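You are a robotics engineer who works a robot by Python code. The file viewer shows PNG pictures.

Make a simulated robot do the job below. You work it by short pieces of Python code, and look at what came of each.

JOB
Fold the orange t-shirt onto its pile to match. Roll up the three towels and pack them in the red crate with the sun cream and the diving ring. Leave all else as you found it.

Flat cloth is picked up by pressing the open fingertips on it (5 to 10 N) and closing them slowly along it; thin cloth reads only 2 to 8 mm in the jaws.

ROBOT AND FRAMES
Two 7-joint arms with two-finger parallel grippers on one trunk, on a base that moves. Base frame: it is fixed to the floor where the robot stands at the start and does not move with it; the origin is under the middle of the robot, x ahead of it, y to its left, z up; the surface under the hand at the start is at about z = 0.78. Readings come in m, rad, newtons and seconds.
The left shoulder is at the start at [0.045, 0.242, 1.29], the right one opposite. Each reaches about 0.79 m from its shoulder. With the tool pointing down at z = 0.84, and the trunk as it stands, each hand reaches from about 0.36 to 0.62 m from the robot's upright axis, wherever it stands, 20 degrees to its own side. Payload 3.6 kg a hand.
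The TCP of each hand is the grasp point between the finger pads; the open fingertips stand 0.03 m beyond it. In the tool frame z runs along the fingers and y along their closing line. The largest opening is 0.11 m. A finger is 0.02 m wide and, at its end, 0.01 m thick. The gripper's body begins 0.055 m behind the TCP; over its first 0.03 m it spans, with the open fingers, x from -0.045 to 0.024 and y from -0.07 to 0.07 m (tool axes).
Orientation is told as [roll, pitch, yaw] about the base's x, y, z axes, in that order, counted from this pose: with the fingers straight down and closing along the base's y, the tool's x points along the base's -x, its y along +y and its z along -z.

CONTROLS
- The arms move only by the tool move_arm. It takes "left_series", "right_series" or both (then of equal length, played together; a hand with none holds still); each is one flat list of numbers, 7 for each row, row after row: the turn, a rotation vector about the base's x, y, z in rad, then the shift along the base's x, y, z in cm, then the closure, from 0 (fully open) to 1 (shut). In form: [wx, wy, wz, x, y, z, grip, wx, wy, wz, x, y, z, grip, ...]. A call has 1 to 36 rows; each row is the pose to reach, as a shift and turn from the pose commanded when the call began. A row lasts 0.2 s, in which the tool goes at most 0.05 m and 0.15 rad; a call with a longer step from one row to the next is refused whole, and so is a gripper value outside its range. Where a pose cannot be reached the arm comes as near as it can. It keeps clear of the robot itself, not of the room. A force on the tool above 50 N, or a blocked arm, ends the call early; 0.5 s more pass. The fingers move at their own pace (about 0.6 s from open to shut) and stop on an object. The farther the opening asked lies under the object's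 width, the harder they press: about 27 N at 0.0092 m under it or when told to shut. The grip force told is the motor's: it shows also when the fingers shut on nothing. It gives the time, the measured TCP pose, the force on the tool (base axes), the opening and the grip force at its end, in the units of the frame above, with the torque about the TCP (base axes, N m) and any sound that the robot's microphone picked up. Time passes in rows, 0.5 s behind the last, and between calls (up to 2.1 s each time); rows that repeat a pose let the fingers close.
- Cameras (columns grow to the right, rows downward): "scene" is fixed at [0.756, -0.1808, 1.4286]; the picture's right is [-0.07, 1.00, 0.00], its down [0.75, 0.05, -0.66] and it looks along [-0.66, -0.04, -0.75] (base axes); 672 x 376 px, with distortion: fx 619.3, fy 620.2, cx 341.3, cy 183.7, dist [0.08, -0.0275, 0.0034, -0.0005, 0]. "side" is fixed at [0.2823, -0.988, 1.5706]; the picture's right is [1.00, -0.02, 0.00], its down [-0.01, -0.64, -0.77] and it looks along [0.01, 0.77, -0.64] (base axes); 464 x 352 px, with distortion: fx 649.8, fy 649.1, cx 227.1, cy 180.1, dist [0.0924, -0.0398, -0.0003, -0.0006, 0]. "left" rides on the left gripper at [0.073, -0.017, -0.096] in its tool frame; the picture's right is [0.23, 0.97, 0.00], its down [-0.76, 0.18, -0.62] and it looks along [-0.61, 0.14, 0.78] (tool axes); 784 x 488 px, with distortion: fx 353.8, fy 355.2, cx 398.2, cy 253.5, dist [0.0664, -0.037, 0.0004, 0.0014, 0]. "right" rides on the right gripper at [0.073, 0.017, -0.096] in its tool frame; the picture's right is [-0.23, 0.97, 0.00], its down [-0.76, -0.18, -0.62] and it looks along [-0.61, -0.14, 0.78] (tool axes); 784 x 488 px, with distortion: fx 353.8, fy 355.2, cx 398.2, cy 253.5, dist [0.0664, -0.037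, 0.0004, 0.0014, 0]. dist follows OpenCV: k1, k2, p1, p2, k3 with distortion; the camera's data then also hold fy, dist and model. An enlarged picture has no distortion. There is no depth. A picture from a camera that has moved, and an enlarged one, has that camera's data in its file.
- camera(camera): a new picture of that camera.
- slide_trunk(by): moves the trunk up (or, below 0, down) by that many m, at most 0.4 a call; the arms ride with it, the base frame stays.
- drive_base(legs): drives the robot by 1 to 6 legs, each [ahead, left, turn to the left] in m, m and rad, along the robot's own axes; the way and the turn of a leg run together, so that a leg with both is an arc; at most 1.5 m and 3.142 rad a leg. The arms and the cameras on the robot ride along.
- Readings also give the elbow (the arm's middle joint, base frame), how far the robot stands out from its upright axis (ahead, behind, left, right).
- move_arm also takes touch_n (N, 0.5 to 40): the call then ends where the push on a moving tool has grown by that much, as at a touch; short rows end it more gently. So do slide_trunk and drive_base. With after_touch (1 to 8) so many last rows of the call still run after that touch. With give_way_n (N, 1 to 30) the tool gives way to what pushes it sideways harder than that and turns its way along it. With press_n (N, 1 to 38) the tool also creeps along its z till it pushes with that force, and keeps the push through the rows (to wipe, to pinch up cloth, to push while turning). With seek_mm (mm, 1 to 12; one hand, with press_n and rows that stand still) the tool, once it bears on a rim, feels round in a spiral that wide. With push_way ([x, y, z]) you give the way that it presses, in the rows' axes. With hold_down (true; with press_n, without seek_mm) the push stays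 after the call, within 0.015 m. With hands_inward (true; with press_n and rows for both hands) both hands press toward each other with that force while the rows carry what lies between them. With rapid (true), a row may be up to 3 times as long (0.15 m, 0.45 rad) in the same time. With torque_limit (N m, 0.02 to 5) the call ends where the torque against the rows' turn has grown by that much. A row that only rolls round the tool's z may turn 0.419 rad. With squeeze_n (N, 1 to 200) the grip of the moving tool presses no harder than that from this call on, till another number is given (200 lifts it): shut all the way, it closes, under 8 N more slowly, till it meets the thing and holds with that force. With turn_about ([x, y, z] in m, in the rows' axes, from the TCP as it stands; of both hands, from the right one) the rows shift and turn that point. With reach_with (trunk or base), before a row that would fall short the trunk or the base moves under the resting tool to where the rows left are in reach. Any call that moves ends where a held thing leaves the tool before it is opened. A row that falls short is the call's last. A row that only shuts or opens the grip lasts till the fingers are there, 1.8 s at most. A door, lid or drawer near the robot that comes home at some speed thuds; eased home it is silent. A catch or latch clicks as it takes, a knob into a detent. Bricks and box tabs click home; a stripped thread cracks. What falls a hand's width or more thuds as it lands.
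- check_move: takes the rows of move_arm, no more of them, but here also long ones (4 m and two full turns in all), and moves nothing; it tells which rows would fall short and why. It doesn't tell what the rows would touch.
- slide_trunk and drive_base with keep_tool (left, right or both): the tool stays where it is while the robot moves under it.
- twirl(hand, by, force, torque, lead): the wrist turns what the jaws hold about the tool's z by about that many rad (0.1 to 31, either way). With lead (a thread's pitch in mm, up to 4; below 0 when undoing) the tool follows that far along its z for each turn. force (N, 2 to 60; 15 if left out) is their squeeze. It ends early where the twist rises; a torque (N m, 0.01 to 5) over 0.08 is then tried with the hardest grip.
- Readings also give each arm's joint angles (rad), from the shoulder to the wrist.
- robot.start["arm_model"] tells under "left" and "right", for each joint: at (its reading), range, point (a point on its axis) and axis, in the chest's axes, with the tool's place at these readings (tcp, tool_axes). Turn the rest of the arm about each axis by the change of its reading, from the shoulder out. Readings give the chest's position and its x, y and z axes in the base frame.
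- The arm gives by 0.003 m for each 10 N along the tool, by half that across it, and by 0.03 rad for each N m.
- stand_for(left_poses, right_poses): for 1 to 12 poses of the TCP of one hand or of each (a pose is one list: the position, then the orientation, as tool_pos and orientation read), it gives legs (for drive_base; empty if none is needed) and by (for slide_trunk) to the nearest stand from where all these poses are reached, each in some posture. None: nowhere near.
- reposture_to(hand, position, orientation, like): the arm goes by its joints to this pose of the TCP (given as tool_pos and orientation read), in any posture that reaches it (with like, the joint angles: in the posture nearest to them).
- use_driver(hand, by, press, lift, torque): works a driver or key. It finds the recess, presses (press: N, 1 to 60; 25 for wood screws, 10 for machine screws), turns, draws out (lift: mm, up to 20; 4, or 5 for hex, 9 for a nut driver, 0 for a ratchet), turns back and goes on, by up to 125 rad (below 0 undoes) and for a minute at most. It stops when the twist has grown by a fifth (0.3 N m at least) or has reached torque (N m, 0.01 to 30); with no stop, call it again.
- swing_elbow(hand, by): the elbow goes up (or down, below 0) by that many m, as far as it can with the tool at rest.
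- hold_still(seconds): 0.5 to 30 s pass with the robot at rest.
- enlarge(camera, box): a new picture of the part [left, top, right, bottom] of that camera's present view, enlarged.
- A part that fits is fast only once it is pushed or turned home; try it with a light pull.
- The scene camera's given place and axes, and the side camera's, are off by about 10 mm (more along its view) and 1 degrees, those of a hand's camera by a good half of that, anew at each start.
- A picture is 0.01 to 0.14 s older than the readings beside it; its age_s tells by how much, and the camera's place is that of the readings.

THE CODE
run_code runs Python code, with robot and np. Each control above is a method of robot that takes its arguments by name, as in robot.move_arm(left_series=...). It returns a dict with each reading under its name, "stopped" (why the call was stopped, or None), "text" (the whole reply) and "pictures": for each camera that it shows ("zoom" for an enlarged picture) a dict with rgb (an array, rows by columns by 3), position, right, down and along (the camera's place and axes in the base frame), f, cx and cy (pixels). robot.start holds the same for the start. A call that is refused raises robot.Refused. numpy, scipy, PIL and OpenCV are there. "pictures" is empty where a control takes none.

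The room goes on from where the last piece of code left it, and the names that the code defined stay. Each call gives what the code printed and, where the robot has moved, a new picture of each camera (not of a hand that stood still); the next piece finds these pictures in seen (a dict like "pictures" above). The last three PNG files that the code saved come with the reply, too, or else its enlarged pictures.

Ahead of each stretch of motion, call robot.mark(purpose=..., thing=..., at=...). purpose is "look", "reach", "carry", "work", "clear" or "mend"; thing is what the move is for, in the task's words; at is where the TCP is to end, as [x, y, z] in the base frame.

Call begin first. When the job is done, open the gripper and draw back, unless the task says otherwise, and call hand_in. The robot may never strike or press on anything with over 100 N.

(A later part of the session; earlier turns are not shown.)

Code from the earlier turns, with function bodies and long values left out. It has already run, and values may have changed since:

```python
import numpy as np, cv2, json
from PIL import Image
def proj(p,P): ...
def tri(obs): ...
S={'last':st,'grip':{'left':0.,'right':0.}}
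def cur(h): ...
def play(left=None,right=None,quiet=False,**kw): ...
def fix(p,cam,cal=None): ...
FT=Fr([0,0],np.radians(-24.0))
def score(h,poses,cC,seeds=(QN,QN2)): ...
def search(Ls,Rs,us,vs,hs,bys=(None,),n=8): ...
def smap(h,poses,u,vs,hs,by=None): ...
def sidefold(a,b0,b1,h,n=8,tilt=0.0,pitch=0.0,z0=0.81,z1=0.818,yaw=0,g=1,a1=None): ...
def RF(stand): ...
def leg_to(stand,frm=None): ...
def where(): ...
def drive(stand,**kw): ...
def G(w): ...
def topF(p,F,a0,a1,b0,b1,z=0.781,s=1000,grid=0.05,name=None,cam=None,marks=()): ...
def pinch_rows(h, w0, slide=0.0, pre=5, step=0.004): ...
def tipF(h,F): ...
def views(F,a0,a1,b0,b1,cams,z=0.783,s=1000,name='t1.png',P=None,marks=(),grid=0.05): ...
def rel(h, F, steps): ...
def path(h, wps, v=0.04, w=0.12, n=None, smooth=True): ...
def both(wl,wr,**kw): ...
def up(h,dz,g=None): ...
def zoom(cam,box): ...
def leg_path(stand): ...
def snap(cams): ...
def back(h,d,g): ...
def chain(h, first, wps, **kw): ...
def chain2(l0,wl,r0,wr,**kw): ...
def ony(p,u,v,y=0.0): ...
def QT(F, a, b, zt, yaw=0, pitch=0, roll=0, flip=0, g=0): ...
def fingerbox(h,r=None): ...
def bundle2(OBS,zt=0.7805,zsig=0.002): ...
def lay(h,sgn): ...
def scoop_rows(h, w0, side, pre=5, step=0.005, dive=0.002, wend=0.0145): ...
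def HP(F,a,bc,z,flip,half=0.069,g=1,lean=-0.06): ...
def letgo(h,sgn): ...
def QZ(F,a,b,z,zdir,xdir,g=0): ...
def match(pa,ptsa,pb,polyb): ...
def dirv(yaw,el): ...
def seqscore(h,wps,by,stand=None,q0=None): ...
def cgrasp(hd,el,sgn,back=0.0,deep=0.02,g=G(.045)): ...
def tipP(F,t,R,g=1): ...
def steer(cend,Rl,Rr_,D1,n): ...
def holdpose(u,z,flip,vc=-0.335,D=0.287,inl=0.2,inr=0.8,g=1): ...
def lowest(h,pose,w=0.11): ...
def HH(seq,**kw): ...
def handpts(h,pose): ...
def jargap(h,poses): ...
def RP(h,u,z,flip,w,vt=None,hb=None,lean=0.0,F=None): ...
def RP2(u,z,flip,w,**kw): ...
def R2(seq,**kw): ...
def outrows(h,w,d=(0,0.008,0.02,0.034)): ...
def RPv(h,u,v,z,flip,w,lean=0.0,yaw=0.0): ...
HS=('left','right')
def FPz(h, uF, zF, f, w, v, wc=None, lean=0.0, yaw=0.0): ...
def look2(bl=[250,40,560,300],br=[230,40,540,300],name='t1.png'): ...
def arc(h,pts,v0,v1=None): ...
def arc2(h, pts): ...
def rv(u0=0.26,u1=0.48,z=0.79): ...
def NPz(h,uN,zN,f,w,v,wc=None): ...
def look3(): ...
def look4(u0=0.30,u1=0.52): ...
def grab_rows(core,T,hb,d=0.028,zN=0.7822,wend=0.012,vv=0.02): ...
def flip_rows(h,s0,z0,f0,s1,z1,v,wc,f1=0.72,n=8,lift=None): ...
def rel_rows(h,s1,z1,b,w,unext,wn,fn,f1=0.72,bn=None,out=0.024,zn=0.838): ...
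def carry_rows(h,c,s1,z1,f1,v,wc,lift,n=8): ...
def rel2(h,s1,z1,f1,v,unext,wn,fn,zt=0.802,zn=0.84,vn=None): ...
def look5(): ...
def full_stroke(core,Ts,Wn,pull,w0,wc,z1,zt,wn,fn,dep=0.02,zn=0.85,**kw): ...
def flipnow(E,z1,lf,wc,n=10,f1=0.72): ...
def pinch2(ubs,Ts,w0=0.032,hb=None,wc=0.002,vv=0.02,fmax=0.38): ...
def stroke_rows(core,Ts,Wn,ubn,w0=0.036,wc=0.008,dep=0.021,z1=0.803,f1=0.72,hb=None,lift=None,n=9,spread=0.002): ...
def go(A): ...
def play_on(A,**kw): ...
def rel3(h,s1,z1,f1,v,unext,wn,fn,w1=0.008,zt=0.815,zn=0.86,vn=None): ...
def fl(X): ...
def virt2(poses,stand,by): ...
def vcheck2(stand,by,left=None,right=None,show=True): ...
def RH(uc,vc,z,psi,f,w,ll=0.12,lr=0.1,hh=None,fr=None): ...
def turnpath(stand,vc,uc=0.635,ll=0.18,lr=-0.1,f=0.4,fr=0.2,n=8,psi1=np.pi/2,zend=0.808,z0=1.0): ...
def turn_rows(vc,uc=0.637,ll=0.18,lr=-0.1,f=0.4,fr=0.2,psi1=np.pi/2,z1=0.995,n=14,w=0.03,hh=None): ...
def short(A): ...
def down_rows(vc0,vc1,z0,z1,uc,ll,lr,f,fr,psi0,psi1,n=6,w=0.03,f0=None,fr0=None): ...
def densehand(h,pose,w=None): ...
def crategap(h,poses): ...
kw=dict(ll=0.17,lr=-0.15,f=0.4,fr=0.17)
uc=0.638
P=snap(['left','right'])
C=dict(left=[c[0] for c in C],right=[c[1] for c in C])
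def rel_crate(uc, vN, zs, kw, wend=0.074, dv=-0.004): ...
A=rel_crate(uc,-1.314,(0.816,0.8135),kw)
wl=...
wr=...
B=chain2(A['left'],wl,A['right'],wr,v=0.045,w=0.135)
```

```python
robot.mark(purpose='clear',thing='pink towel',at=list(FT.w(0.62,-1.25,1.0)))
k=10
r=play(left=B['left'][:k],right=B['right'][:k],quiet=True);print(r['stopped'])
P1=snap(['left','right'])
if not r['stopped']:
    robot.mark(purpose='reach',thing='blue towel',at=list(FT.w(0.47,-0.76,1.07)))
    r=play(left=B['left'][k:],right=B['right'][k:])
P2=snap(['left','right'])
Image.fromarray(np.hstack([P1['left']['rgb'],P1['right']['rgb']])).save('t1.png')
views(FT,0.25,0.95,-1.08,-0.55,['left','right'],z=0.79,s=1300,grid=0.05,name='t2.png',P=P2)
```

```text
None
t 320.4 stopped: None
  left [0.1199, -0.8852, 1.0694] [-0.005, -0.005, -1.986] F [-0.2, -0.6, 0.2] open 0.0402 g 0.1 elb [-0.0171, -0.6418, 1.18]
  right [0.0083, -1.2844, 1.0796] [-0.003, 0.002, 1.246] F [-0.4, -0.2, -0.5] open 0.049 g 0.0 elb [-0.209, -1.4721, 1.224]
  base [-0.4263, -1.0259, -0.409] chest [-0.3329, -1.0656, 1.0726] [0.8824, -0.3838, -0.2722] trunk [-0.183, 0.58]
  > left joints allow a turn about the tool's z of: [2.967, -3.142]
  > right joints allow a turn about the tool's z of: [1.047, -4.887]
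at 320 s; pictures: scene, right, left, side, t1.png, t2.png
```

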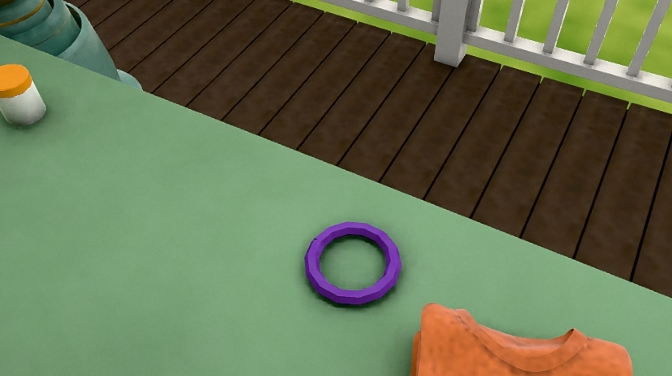

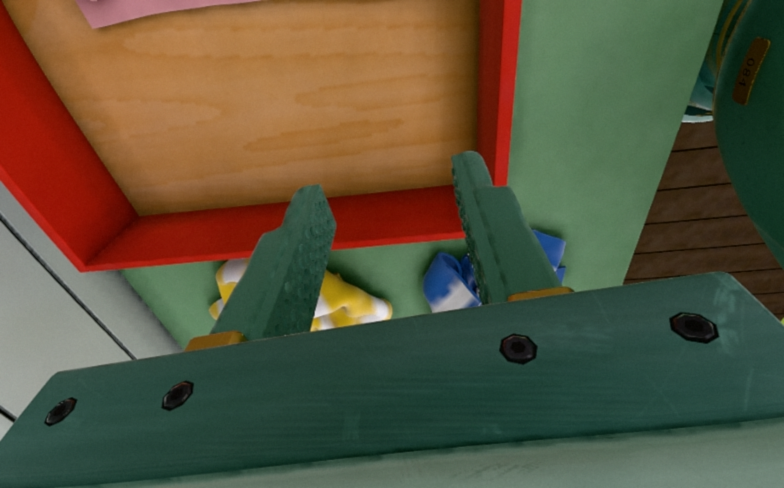

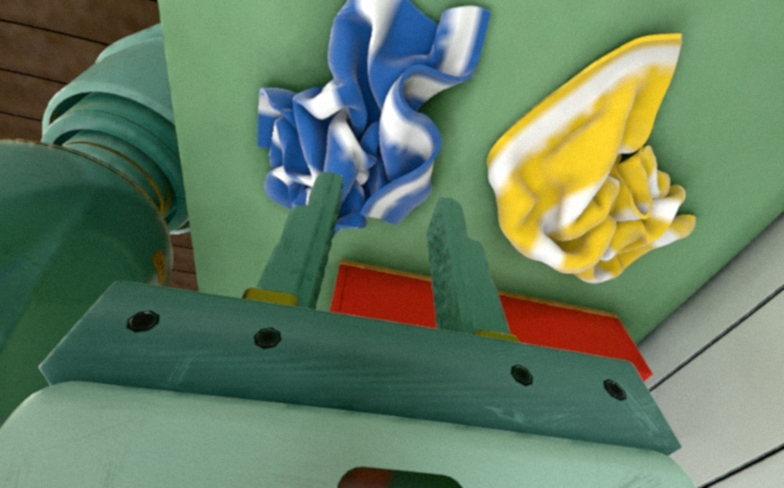

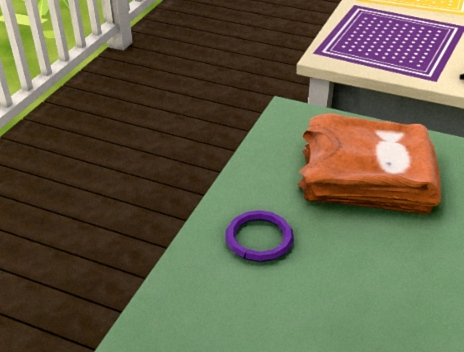

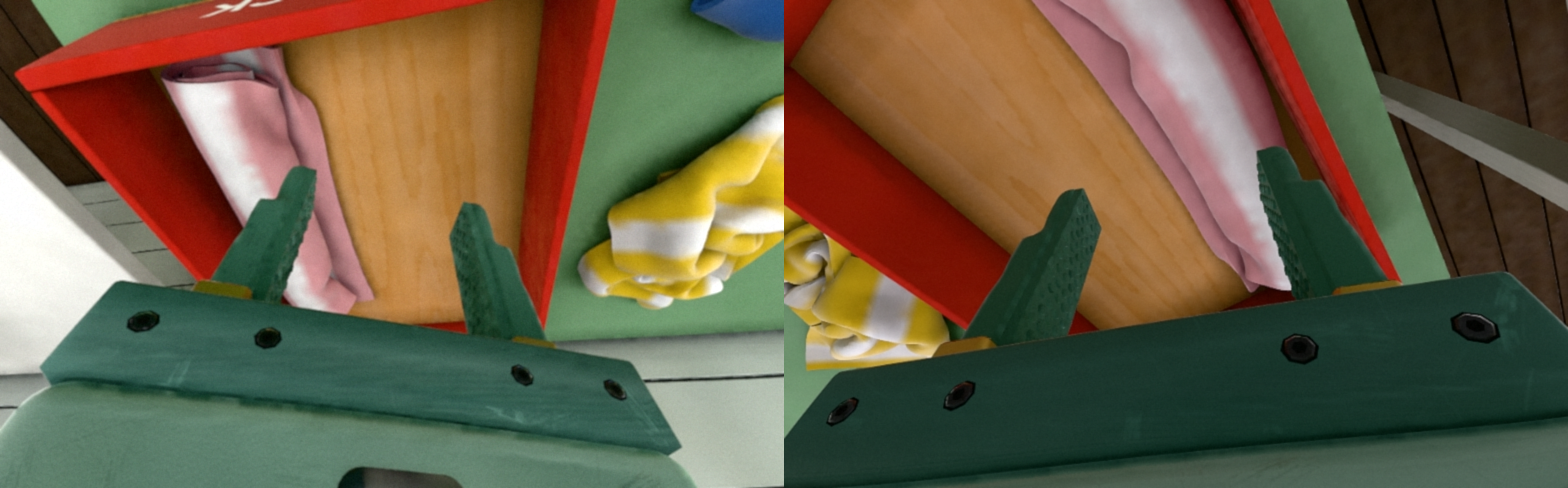

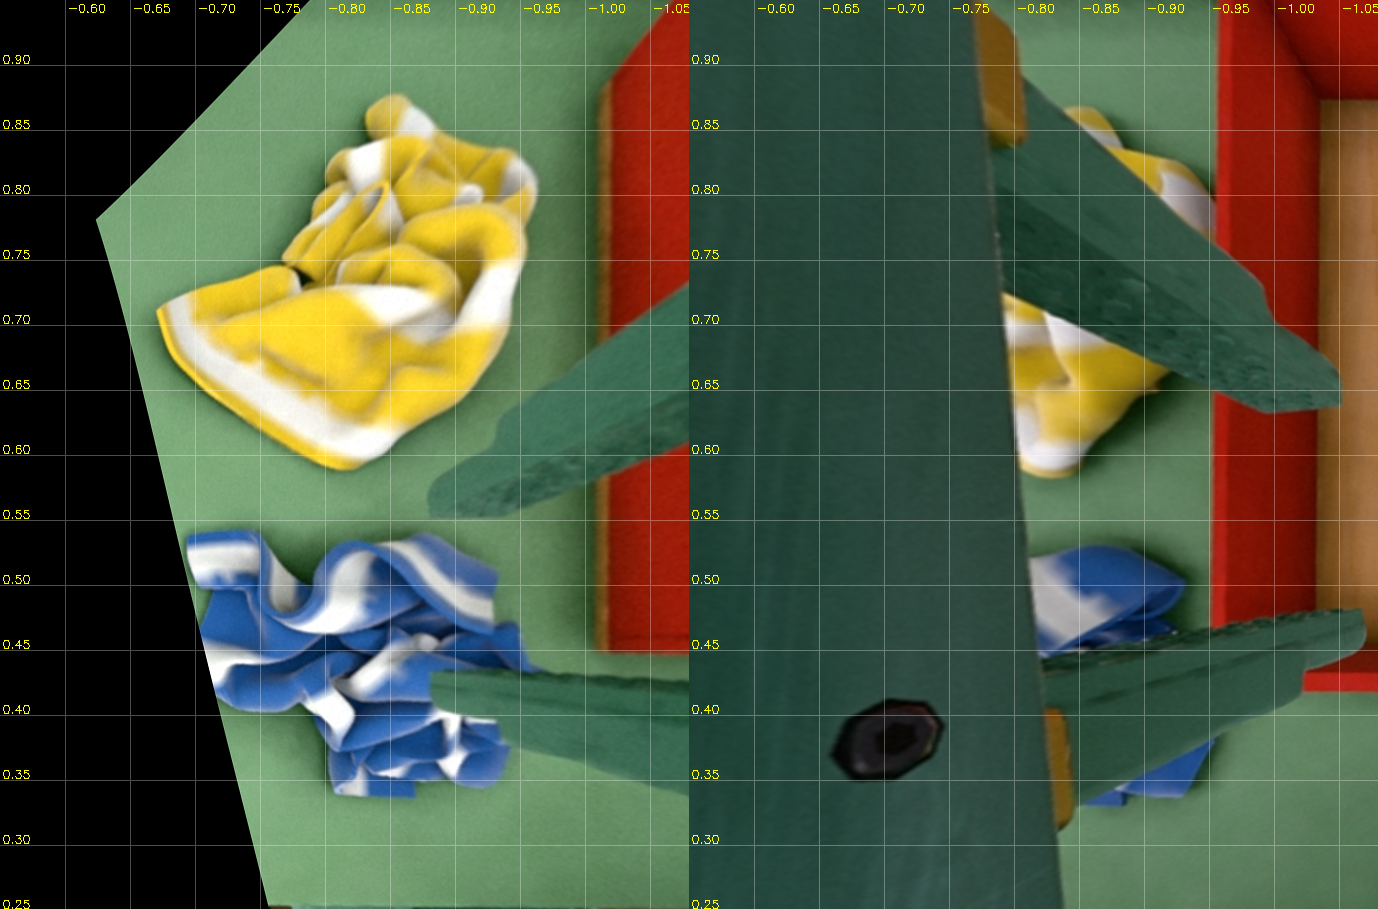

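```python
za=zoom('left',[245,0,505,245]);zb=zoom('left',[320,120,460,250]);zc=zoom('right',[400,215,580,325])
Image.fromarray(za['rgb']).save('t1.png');Image.fromarray(zb['rgb']).save('t2.png');Image.fromarray(zc['rgb']).save('t3.png')
```

```text
at 320 s; pictures: t1.png, t2.png, t3.png
```

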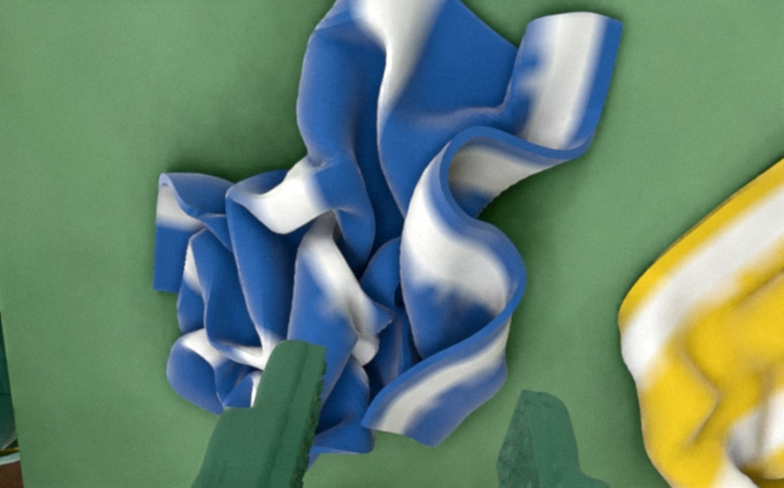

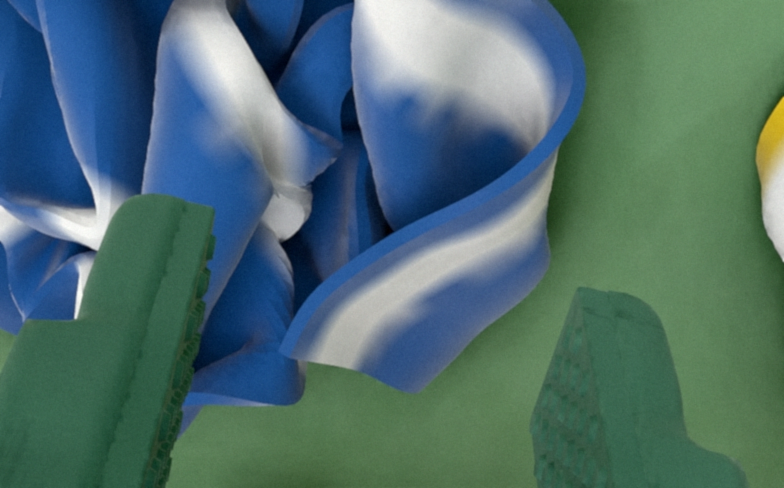

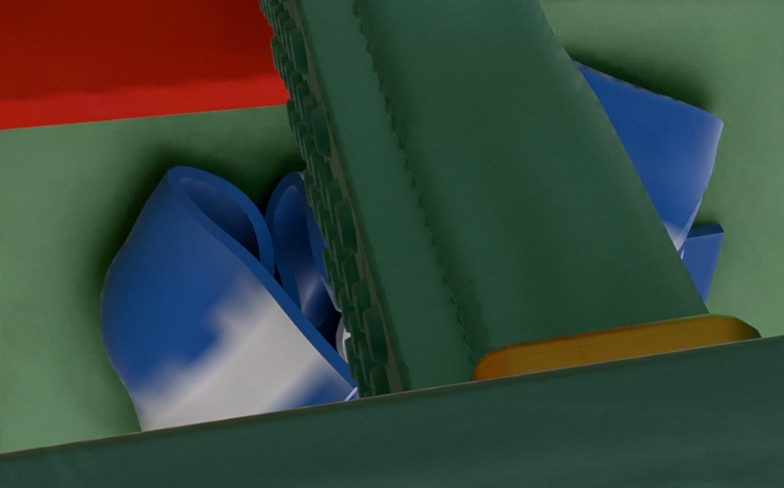

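```python
ZA,ZB=za,zb;PA=P2
robot.mark(purpose='reach',thing='blue towel',at=list(FT.w(0.5,-0.8,1.07)))
r=drive((0.028,-0.90,0.005))
P=snap(['left','right'])
views(FT,0.30,0.62,-1.0,-0.62,['left','right'],z=0.785,s=2000,grid=0.05,name='t1.png',P=P)
```

```text
t 322.7 stopped: None
  left [0.2068, -0.6957, 1.0699] [-0.005, -0.005, -1.992] F [-0.3, -0.5, 0.1] open 0.0402 g 0.1 elb [0.07, -0.452, 1.18]
  right [0.0934, -1.0943, 1.0795] [-0.003, 0.001, 1.243] F [-0.2, 0.0, -0.1] open 0.049 g 0.0 elb [-0.1249, -1.2799, 1.2241]
  base [-0.3344, -0.8367, -0.414] chest [-0.2473, -0.8742, 1.0724] [0.8807, -0.3876, -0.2722] trunk [-0.183, 0.58]
stand [ 0.035 -0.9    0.005]
at 323 s; pictures: scene, right, left, side, t1.png
```

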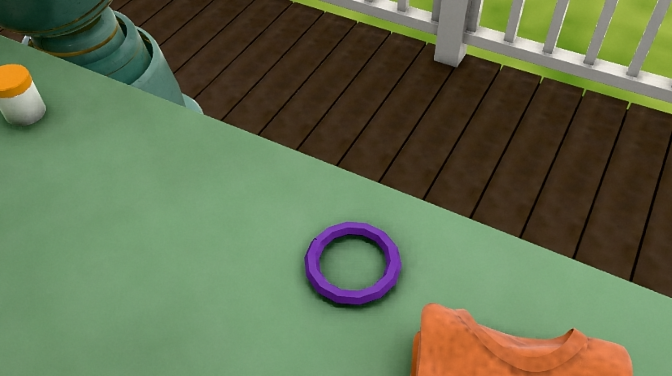

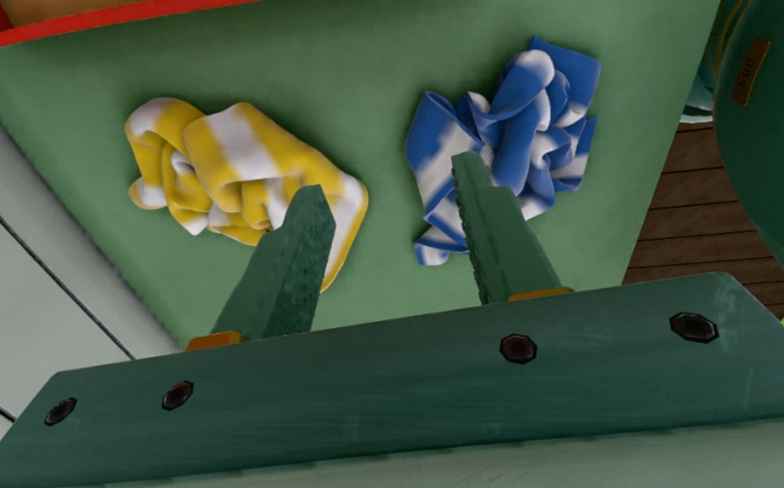

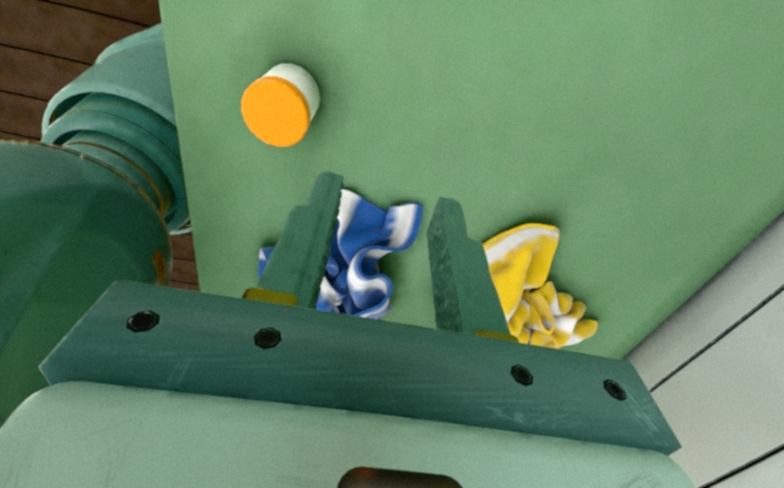

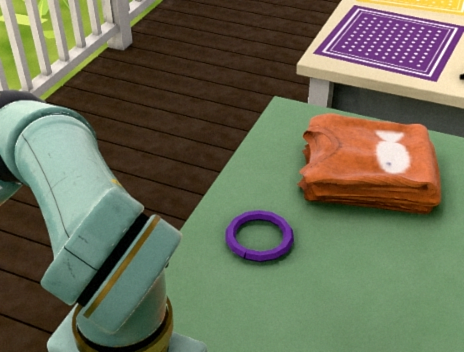

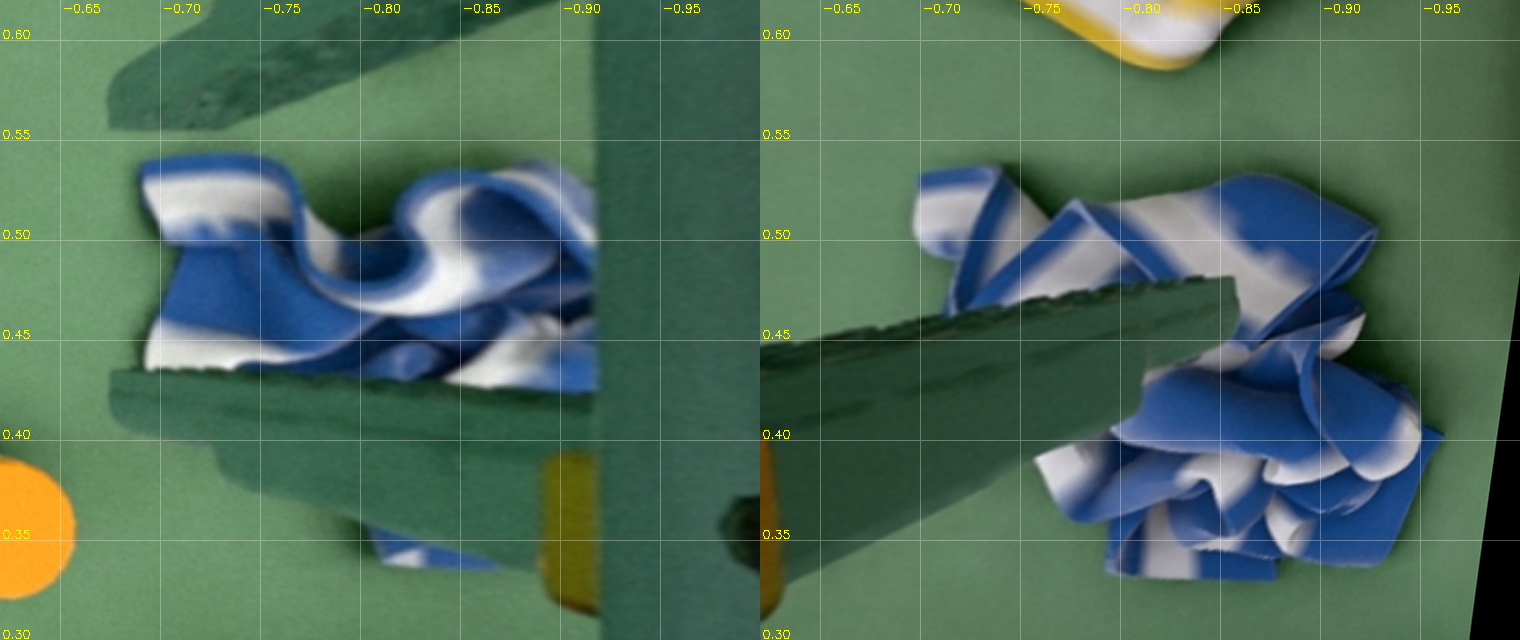

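```python
z1=zoom('left',[330,180,440,325]);z2=zoom('right',[395,80,510,275]);z3=zoom('right',[400,85,500,185])
Image.fromarray(z1['rgb']).save('t1.png');Image.fromarray(z2['rgb']).save('t2.png');Image.fromarray(z3['rgb']).save('t3.png')
```

```text
at 323 s; pictures: t1.png, t2.png, t3.png
```

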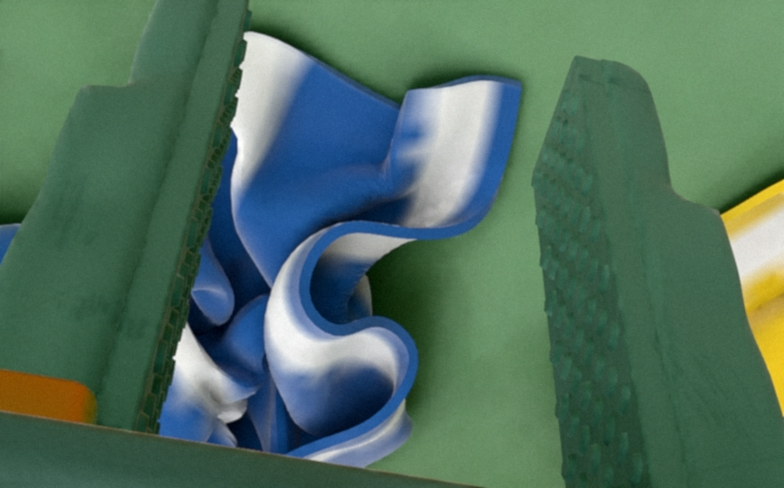

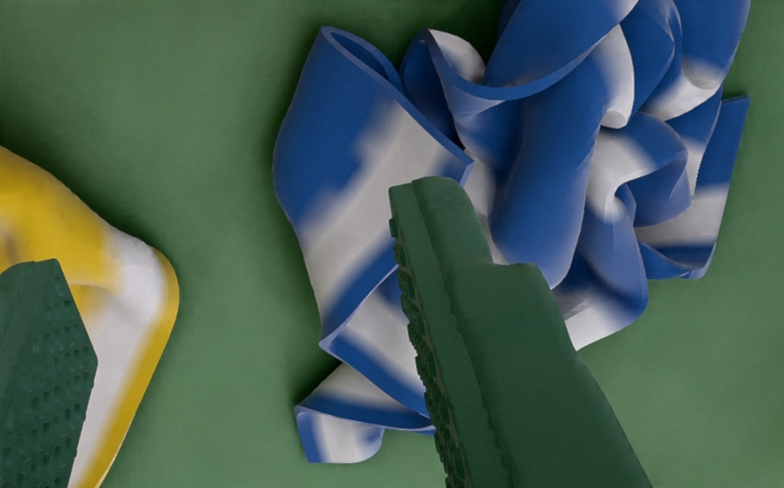

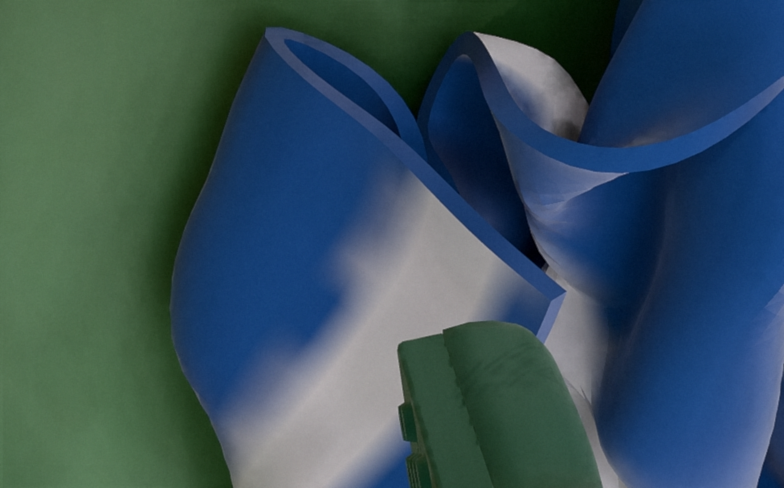

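```python
a_=fix(ZA,'left');b_=fix(ZB,'left');c1=fix(z1,'left');c2=fix(z2,'right');c3=fix(z3,'right')
def T3(name,obs):
    X,e=tri(obs);print(name,fl(X),e);return np.r_[FT.l(X),X[2]]
RC=T3('right corner',[(b_,280,352),(c3,560,293)])
RF=T3('right fold foot',[(b_,415,392),(c3,267,29)])
RS=T3('stripe low end on long edge',[(b_,355,370),(c3,415,172)])
LC=T3('left corner',[(a_,621,22),(c1,520,82),(c2,308,462)])
LB=T3('left: edge bend',[(a_,583,153),(c1,470,230),(c2,296,409)])
LS=T3('left: long edge fold',[(a_,528,20),(c1,406,92),(c2,381,445)])
RB=T3('right: edge bend',[(a_,522,262),(c1,416,355),(c2,322,345)])
# edge curve near the right corner: match the left view's samples to the right view's edge
for p_ in[(310,305),(350,270),(400,237),(450,208),(500,180),(545,143)]:
    best=min(((tri([(b_,*p_),(c2,*q)])) for q in [np.array([468,165])*(1-t)+np.array([322,345])*t for t in np.linspace(0,1,60)]),key=lambda r:sum(r[1]));print(p_,fl(best[0]),best[1])
```

```text
right corner [ 0.46  -0.891  0.849] [0.0026, 0.0026]
right fold foot [ 0.508 -0.93   0.794] [0.0022, 0.0022]
stripe low end on long edge [ 0.484 -0.908  0.823] [0.0029, 0.0029]
left corner [ 0.538 -0.694  0.779] [0.0024, 0.0023, 0.0046]
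left: edge bend [ 0.536 -0.748  0.801] [0.0032, 0.002, 0.0016]
left: long edge fold [ 0.496 -0.705  0.784] [0.0027, 0.0023, 0.0048]
right: edge bend [ 0.522 -0.799  0.822] [0.003, 0.0038, 0.004]
(310, 305) [ 0.468 -0.876  0.844] [0.0002, 0.0002]
(350, 270) [ 0.477 -0.863  0.842] [0.0002, 0.0002]
(400, 237) [ 0.488 -0.85   0.842] [0.0003, 0.0003]
(450, 208) [ 0.499 -0.838  0.843] [0.0002, 0.0002]
(500, 180) [ 0.509 -0.826  0.844] [0.0, 0.0]
(545, 143) [ 0.518 -0.814  0.843] [0.0003, 0.0003]
at 323 s; pictures: none, as the robot has not moved
```

```python
m_=np.array([0.82,-0.57,0]);dsh=np.array([0.57,0.82,0]);Ept=np.array([0.4695,-0.877,0.846])
def rpose(depth,w,beta=0.35,near=0.008,wc=None):
    zt=m_*np.sin(beta)-np.array([0,0,np.cos(beta)]);c=m_*np.cos(beta)+np.array([0,0,np.sin(beta)])
    t=Ept+depth*zt+(w/2-near)*c
    return QZ(FT,*t,zt,-dsh,G(w if wc is None else wc))
def lpose(w,dz=0,f=0.16,uN=0.515,wc=None,zN=0.7882):
    return NPz('left',uN,zN+dz,f,w,-0.712,wc)
for beta in(0.4,0.3,0.2):
    Rr=path('right',[rpose(-0.06,0.03,beta),rpose(0.021,0.03,beta)]);print(beta,short(dict(right=Rr)),crategap('right',Rr[-3:]))
L=path('left',[lpose(0.036,0.07),lpose(0.036)]);print(short(dict(left=L)))
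print(S['last']['right_joint angles'],S['last']['left_joint angles'])
```

```text
0.4 right hand would fall short: row 9 (row 9: joint 5, 7 at its end (1 is at the shoulder); short by 0.02 m and 0.017 rad) 0.106
0.3 every row is in reach 0.099
0.2 every row is in reach 0.093
every row is in reach
[2.412, 0.353, -1.676, 1.569, -1.735, 2.053, 2.005] [2.784, 1.14, -2.07, 1.92, 2.857, -2.255, -0.028]
at 323 s; pictures: scene, side
```

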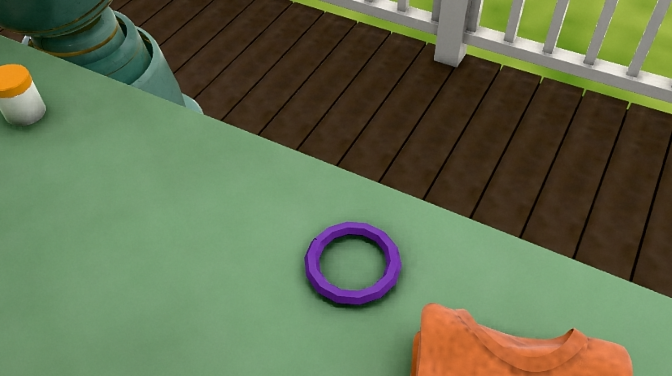

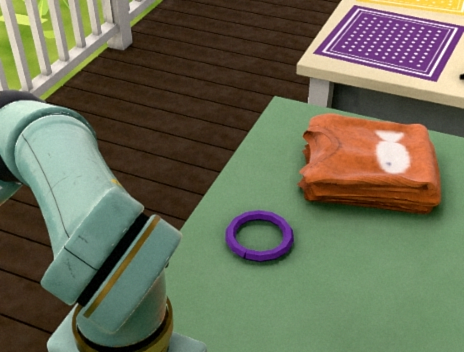

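```python
def HP(u,vc,z,f,hb=0.149,wc=0.0): return (RPv('left',u,vc+hb,z,f,wc),RPv('right',u,vc-hb,z,f,wc))
vc=-0.86
for by in(-0.22,-0.12):
    seq=[HP(0.52,-0.81,0.97,-0.3,0.11),HP(0.55,-0.84,1.15,-0.75,0.14),HP(0.57,vc,1.37,-1.25),HP(0.83,vc,1.325,-1.35),HP(0.70,vc,1.17,-1.05),HP(0.59,vc,1.06,-0.75),HP(0.46,vc,0.92,-0.35),HP(0.425,vc,0.80,-0.1)]
    L=[lpose(0.036,0.07),lpose(0.036)]+[s[0] for s in seq];Rr=[rpose(-0.06,0.03,0.3),rpose(0.021,0.03,0.3)]+[s[1] for s in seq]
    vcheck2(where(),by,L,Rr)
    print(seqscore('left',L,by),'\n',seqscore('right',Rr,by))
```

```text
[ 0.03 -0.9   0.  ] -0.22 every row is in reach
([(0.0, 0.08, 0.22), (0.0, 0.5, 0.215), (0.0, 0.32, 0.22), (0.0, 0.32, 0.224), (0.0, 0.39, 0.222), (0.0, 0.51, 0.183), (0.0, 0.71, 0.19), (0.0, 0.34, 0.22), (0.009, 0.06, 0.155), (0.01, 0.04, 0.141)], array([ 1.74,  0.94, -1.66,  2.45,  1.87, -1.82,  0.52])) 
 ([(0.028, 0.09, 0.092), (0.041, 0.09, 0.096), (0.0, 0.04, 0.105), (0.0, 0.41, 0.173), (0.0, 0.16, 0.206), (0.0, 0.23, 0.169), (0.0, 0.38, 0.18), (0.0, 0.39, 0.195), (0.0, 0.12, 0.106), (0.0, 0.11, 0.1)], array([ 1.71,  0.61, -1.63,  2.35, -2.46,  1.91,  2.7 ]))
[ 0.03 -0.9   0.  ] -0.12 right hand would fall short: row 2 (row 2: joint 5, 7 at its end (1 is at the shoulder); short by 0.051 m and 0.017 rad)
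([(0.0, 0.15, 0.203), (0.0, 0.75, 0.193), (0.0, 0.39, 0.201), (0.0, 0.3, 0.218), (0.0, 0.32, 0.226), (0.0, 0.59, 0.187), (0.0, 0.69, 0.193), (0.0, 0.35, 0.216), (0.0, 0.14, 0.156), (0.0, 0.16, 0.158)], array([ 1.26,  0.87, -1.58,  2.18,  1.53, -1.71,  0.3 ])) 
 ([(0.027, 0.07, 0.121), (0.033, 0.07, 0.124), (0.02, 0.04, 0.134), (0.0, 0.39, 0.168), (0.0, 0.31, 0.184), (0.0, 0.23, 0.171), (0.0, 0.19, 0.18), (0.0, 0.2, 0.184), (0.0, 0.23, 0.117), (0.0, 0.24, 0.119)], array([ 1.4 ,  0.58, -1.73,  2.09, -2.61,  1.71,  2.63]))
at 323 s; pictures: scene, side
```

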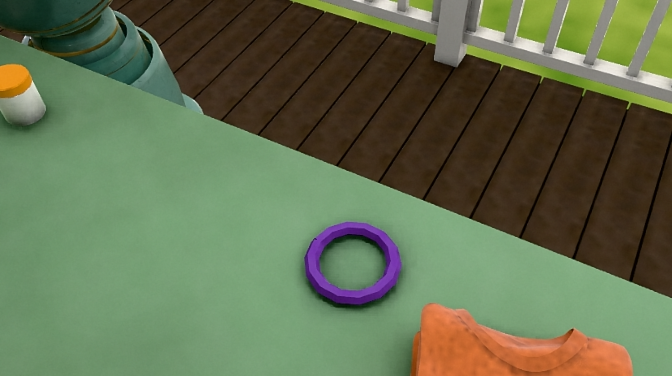

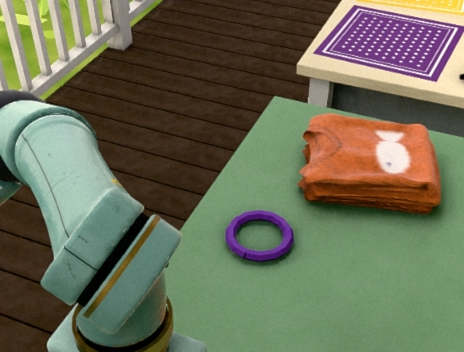

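```python
A=both([lpose(0.036,0.10),lpose(0.036,0.03)],[rpose(-0.09,0.03,0.28),rpose(-0.018,0.03,0.28)],v=0.04)
robot.mark(purpose='reach',thing='blue towel',at=list(FT.w(0.5,-0.79,0.85)))
r=go(A)
zl=zoom('left',[260,60,540,290]);zr=zoom('right',[250,60,530,290])
def overlay(z,cam,h,poses):
    im=z['rgb'].copy();q=fix(z,cam)
    for (p,R,g),col in zip(poses,[(255,255,0),(0,255,255)]):
        w=0.11*(1-g)
        for s in(1,-1):
            pts=np.array([p+R@np.array([x,s*y,0.03]) for x,y in[(-.01,w/2),(.01,w/2),(.01,w/2+.01),(-.01,w/2+.01)]])
            cv2.polylines(im,[proj(q,pts).astype(np.int32)],True,col,1)
    return im
Image.fromarray(np.hstack([overlay(zl,'left','left',[cur('left')+(G(0.036),),lpose(0.036)]),overlay(zr,'right','right',[cur('right')+(G(0.03),),rpose(0.0,0.03,0.28)])])).save('t1.png')
```

```text
every row is in reach
t 325.2 stopped: None
  left [0.2014, -0.8687, 0.8443] [-0.163, 0.002, -1.991] F [0.3, -0.7, 0.6] open 0.0371 g 0.1 elb [0.1731, -0.6081, 1.106]
  right [0.0687, -0.9866, 0.8941] [-0.279, 0.002, 0.544] F [0.0, 0.2, -0.2] open 0.0294 g 0.1 elb [-0.0372, -1.2179, 1.041]
  base [-0.3344, -0.8368, -0.414] chest [-0.2472, -0.8742, 1.0728] [0.8808, -0.3877, -0.272] trunk [-0.183, 0.58]
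  > left joints allow a turn about the tool's z of: [3.665, -3.491]
  > right joints allow a turn about the tool's z of: [0.0, -6.283]
at 325 s; pictures: scene, right, left, side, t1.png
```

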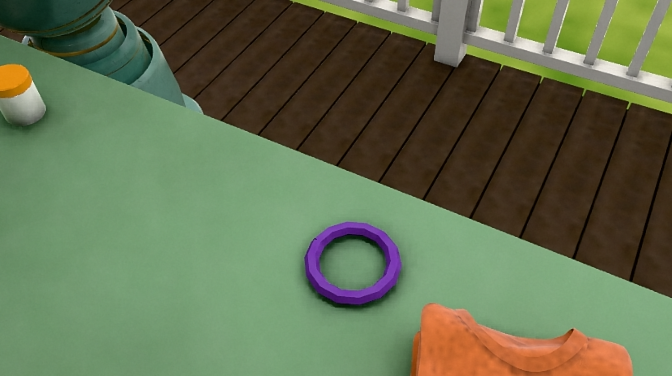

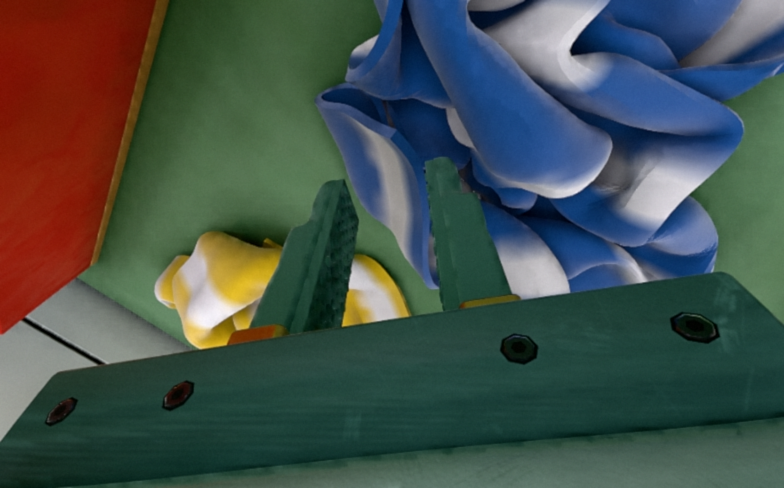

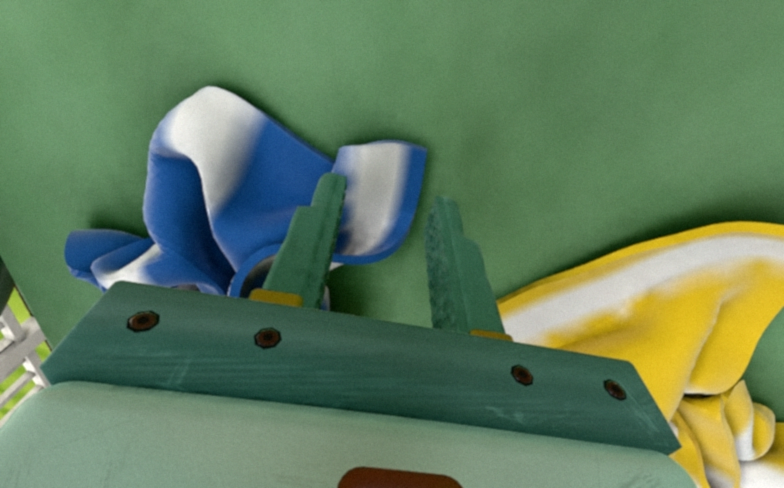

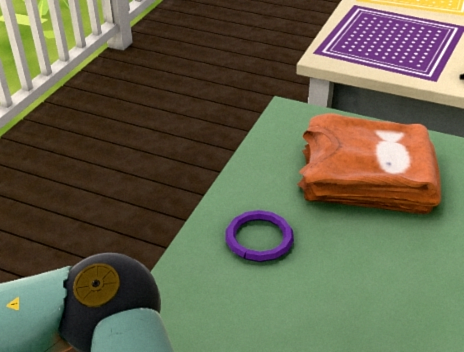

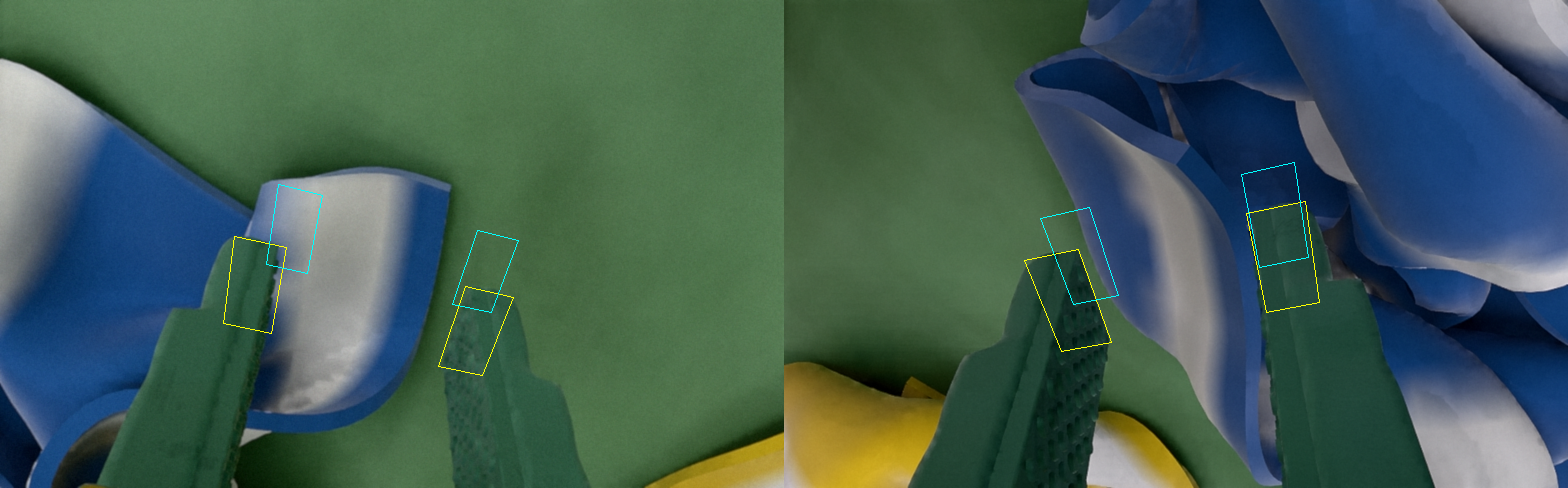

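```python
Ept=Ept+0.002*dsh
def lpose(w,dz=0,f=0.16,uN=0.519,wc=None,zN=0.788):
    return NPz('left',uN,zN+dz,f,w,-0.7145,wc)
L=[lpose(0.036,0.018),lpose(0.036,0.007),lpose(0.036,0.001),lpose(0.036,0)]+[lpose(w,dz,wc=wc) for w,dz,wc in[(0.03,-0.001,None),(0.024,-0.002,None),(0.018,-0.003,None),(0.012,-0.0035,0.006),(0.007,-0.004,0),(0.006,-0.004,0)]]
Rr=[rpose(d,0.032,0.28,near=0.0115) for d in(-0.006,0.006,0.016,0.022)]+[rpose(0.022,w,0.28,near=nr,wc=wc) for w,nr,wc in[(0.027,0.010,None),(0.021,0.0085,None),(0.015,0.007,None),(0.009,0.005,0.004),(0.004,0.003,0),(0.004,0.003,0)]]
r=go(dict(left=L,right=Rr))
look2([260,60,540,290],[250,60,530,290])
```

```text
every row is in reach
t 327.5 stopped: None
  left [0.1907, -0.8684, 0.8167] [-0.152, -0.005, -1.986] F [1.2, -2.3, 7.8] open 0.0042 g 18.0 elb [0.175, -0.6061, 1.0889]
  right [0.0719, -0.9887, 0.8536] [-0.279, -0.002, 0.543] F [0.4, 0.3, 0.2] open 0.0061 g 4.5 elb [-0.0422, -1.2189, 1.0099]
  base [-0.3344, -0.8368, -0.414] chest [-0.2478, -0.8743, 1.0729] [0.8809, -0.3877, -0.2714] trunk [-0.183, 0.58]
  > left joints allow a turn about the tool's z of: [3.665, -3.316]
  > right joints allow a turn about the tool's z of: [0.0, -6.283]
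at 328 s; pictures: scene, right, left, side, t1.png
```

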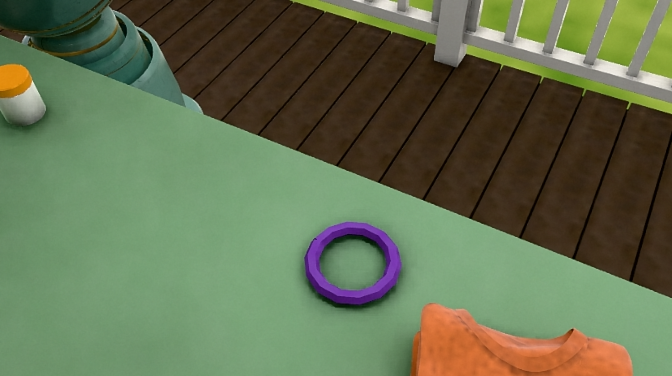

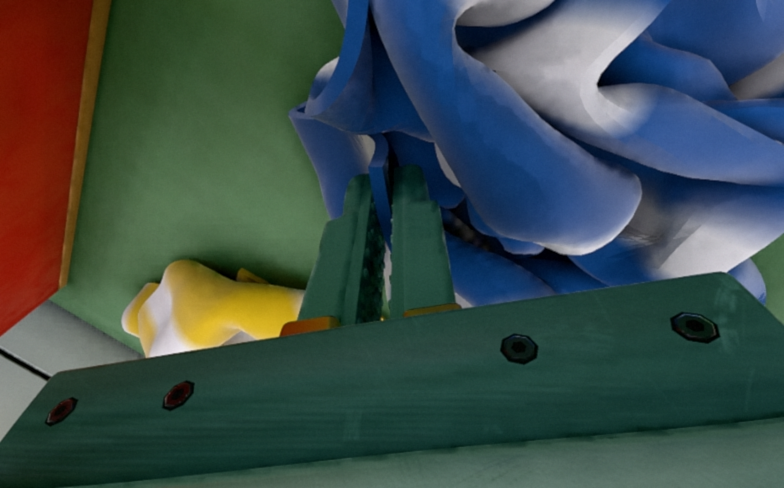

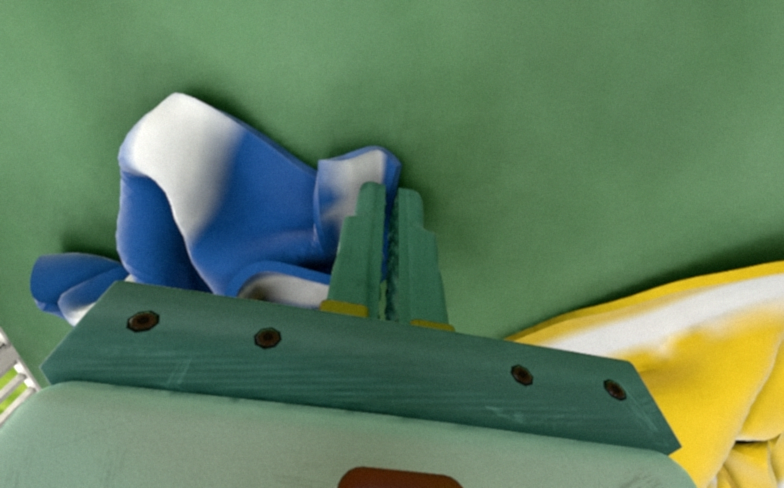

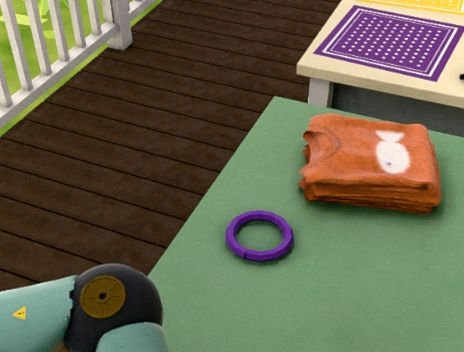

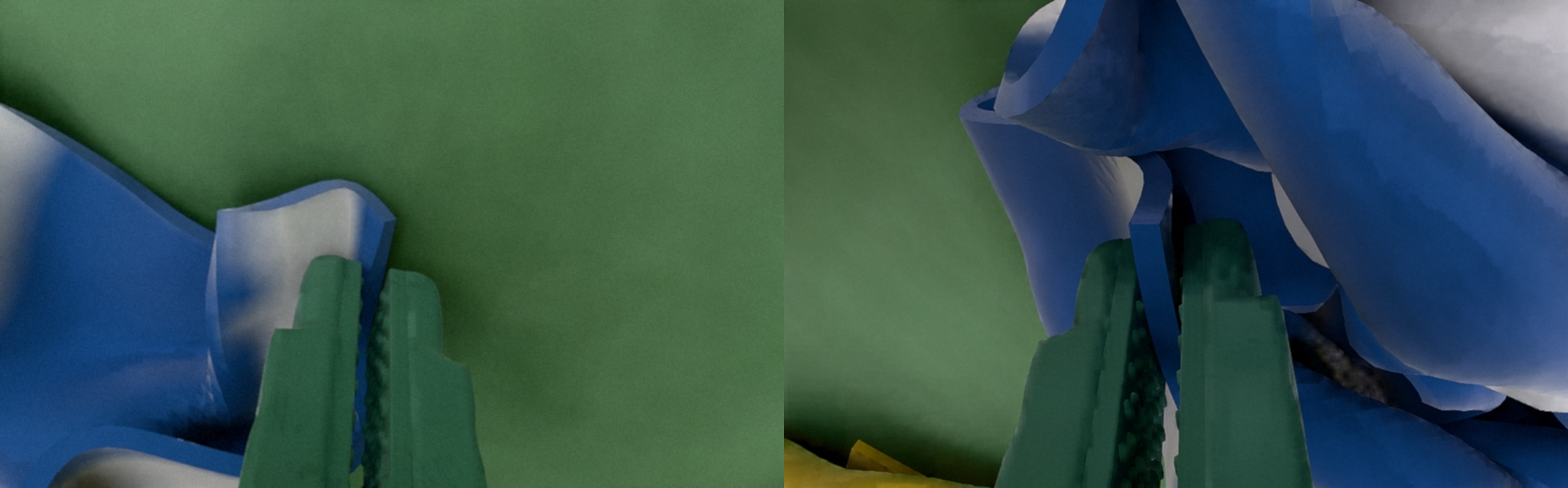

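```python
seq=[HP(0.52,-0.815,0.96,-0.25,0.112),HP(0.535,-0.83,1.14,-0.7,0.138),HP(0.555,-0.83,1.38,-1.2,0.143)]
wl=[RPv('left',0.522,-0.714,0.82,0.1,0)]+[s[0] for s in seq]
wr=[rpose(-0.012,0.004,0.25,near=0.002,wc=0)]+[s[1] for s in seq]
A=both(wl,wr,v=0.04)
for h in HS: A[h]=[(p,R,1.0) for p,R,g in A[h]]
print(len(A['left']),max(np.linalg.norm((a[0]+0.03*a[1][:,2])-(b[0]+0.03*b[1][:,2])) for a,b in zip(A['left'],A['right'])))
robot.mark(purpose='carry',thing='blue towel',at=list(FT.w(0.53,-0.83,1.39)))
r=go(A)
```

```text
17 0.28600000000000003
every row is in reach
t 331.4 stopped: None
  left [0.2016, -0.8412, 1.3881] [1.192, 0.0, -1.988] F [-1.0, 1.0, -3.2] open 0.0026 g 27.1 elb [0.0851, -0.5568, 1.2651]
  right [0.0863, -1.1032, 1.3911] [-1.199, 0.0, 1.154] F [1.4, 0.3, 0.5] open 0.0061 g 5.2 elb [-0.1972, -1.2491, 1.3089]
  base [-0.3344, -0.8368, -0.414] chest [-0.2473, -0.8741, 1.0725] [0.8807, -0.3876, -0.2722] trunk [-0.183, 0.58]
  > left joints allow a turn about the tool's z of: [3.491, -2.967]
  > right joints allow a turn about the tool's z of: [1.222, -5.061]
at 331 s; pictures: scene, right, left, side
```

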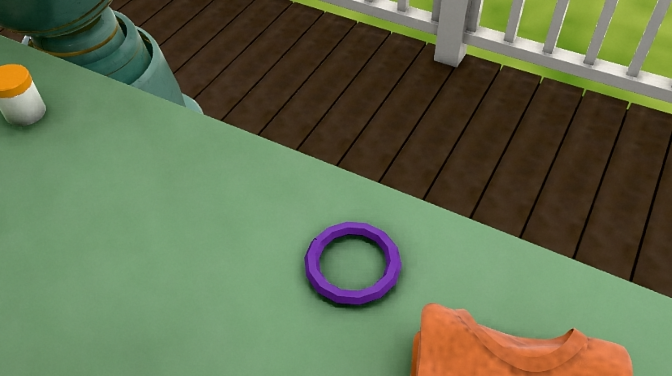

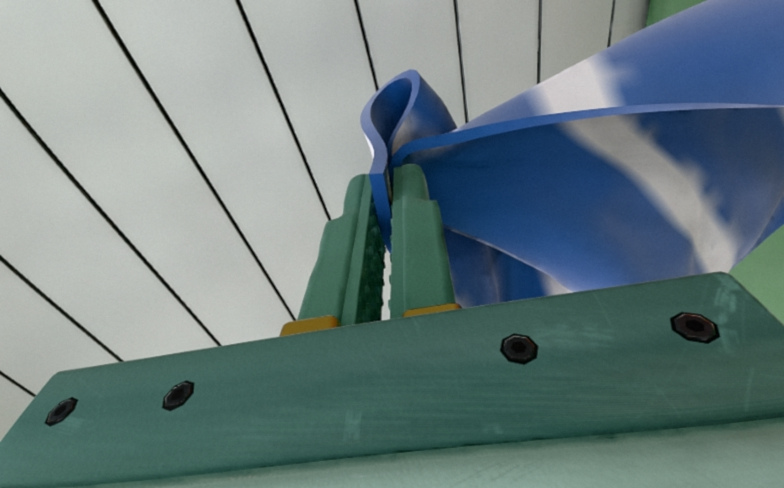

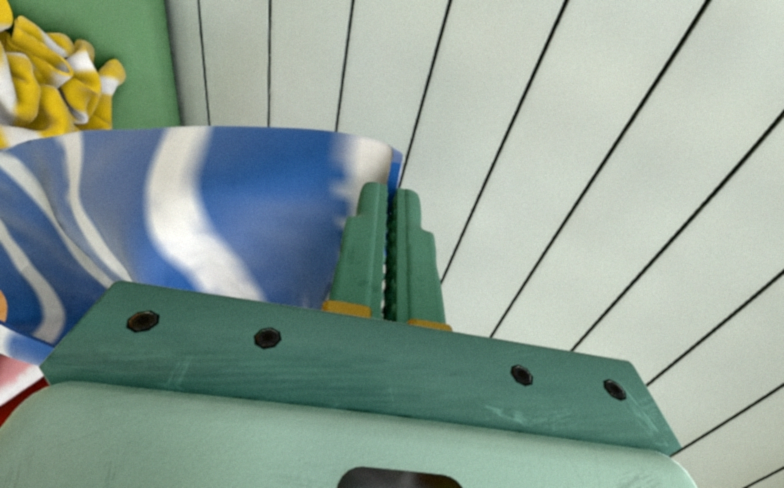

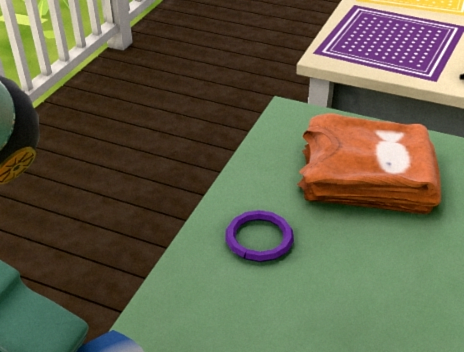

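```python
Image.fromarray(zoom('right',[330,110,470,230])['rgb']).save('t1.png')
Image.fromarray(zoom('right',[330,0,784,300])['rgb']).save('t2.png')
Image.fromarray(zoom('left',[0,100,420,400])['rgb']).save('t3.png')
```

```text
at 334 s; pictures: t1.png, t2.png, t3.png
```

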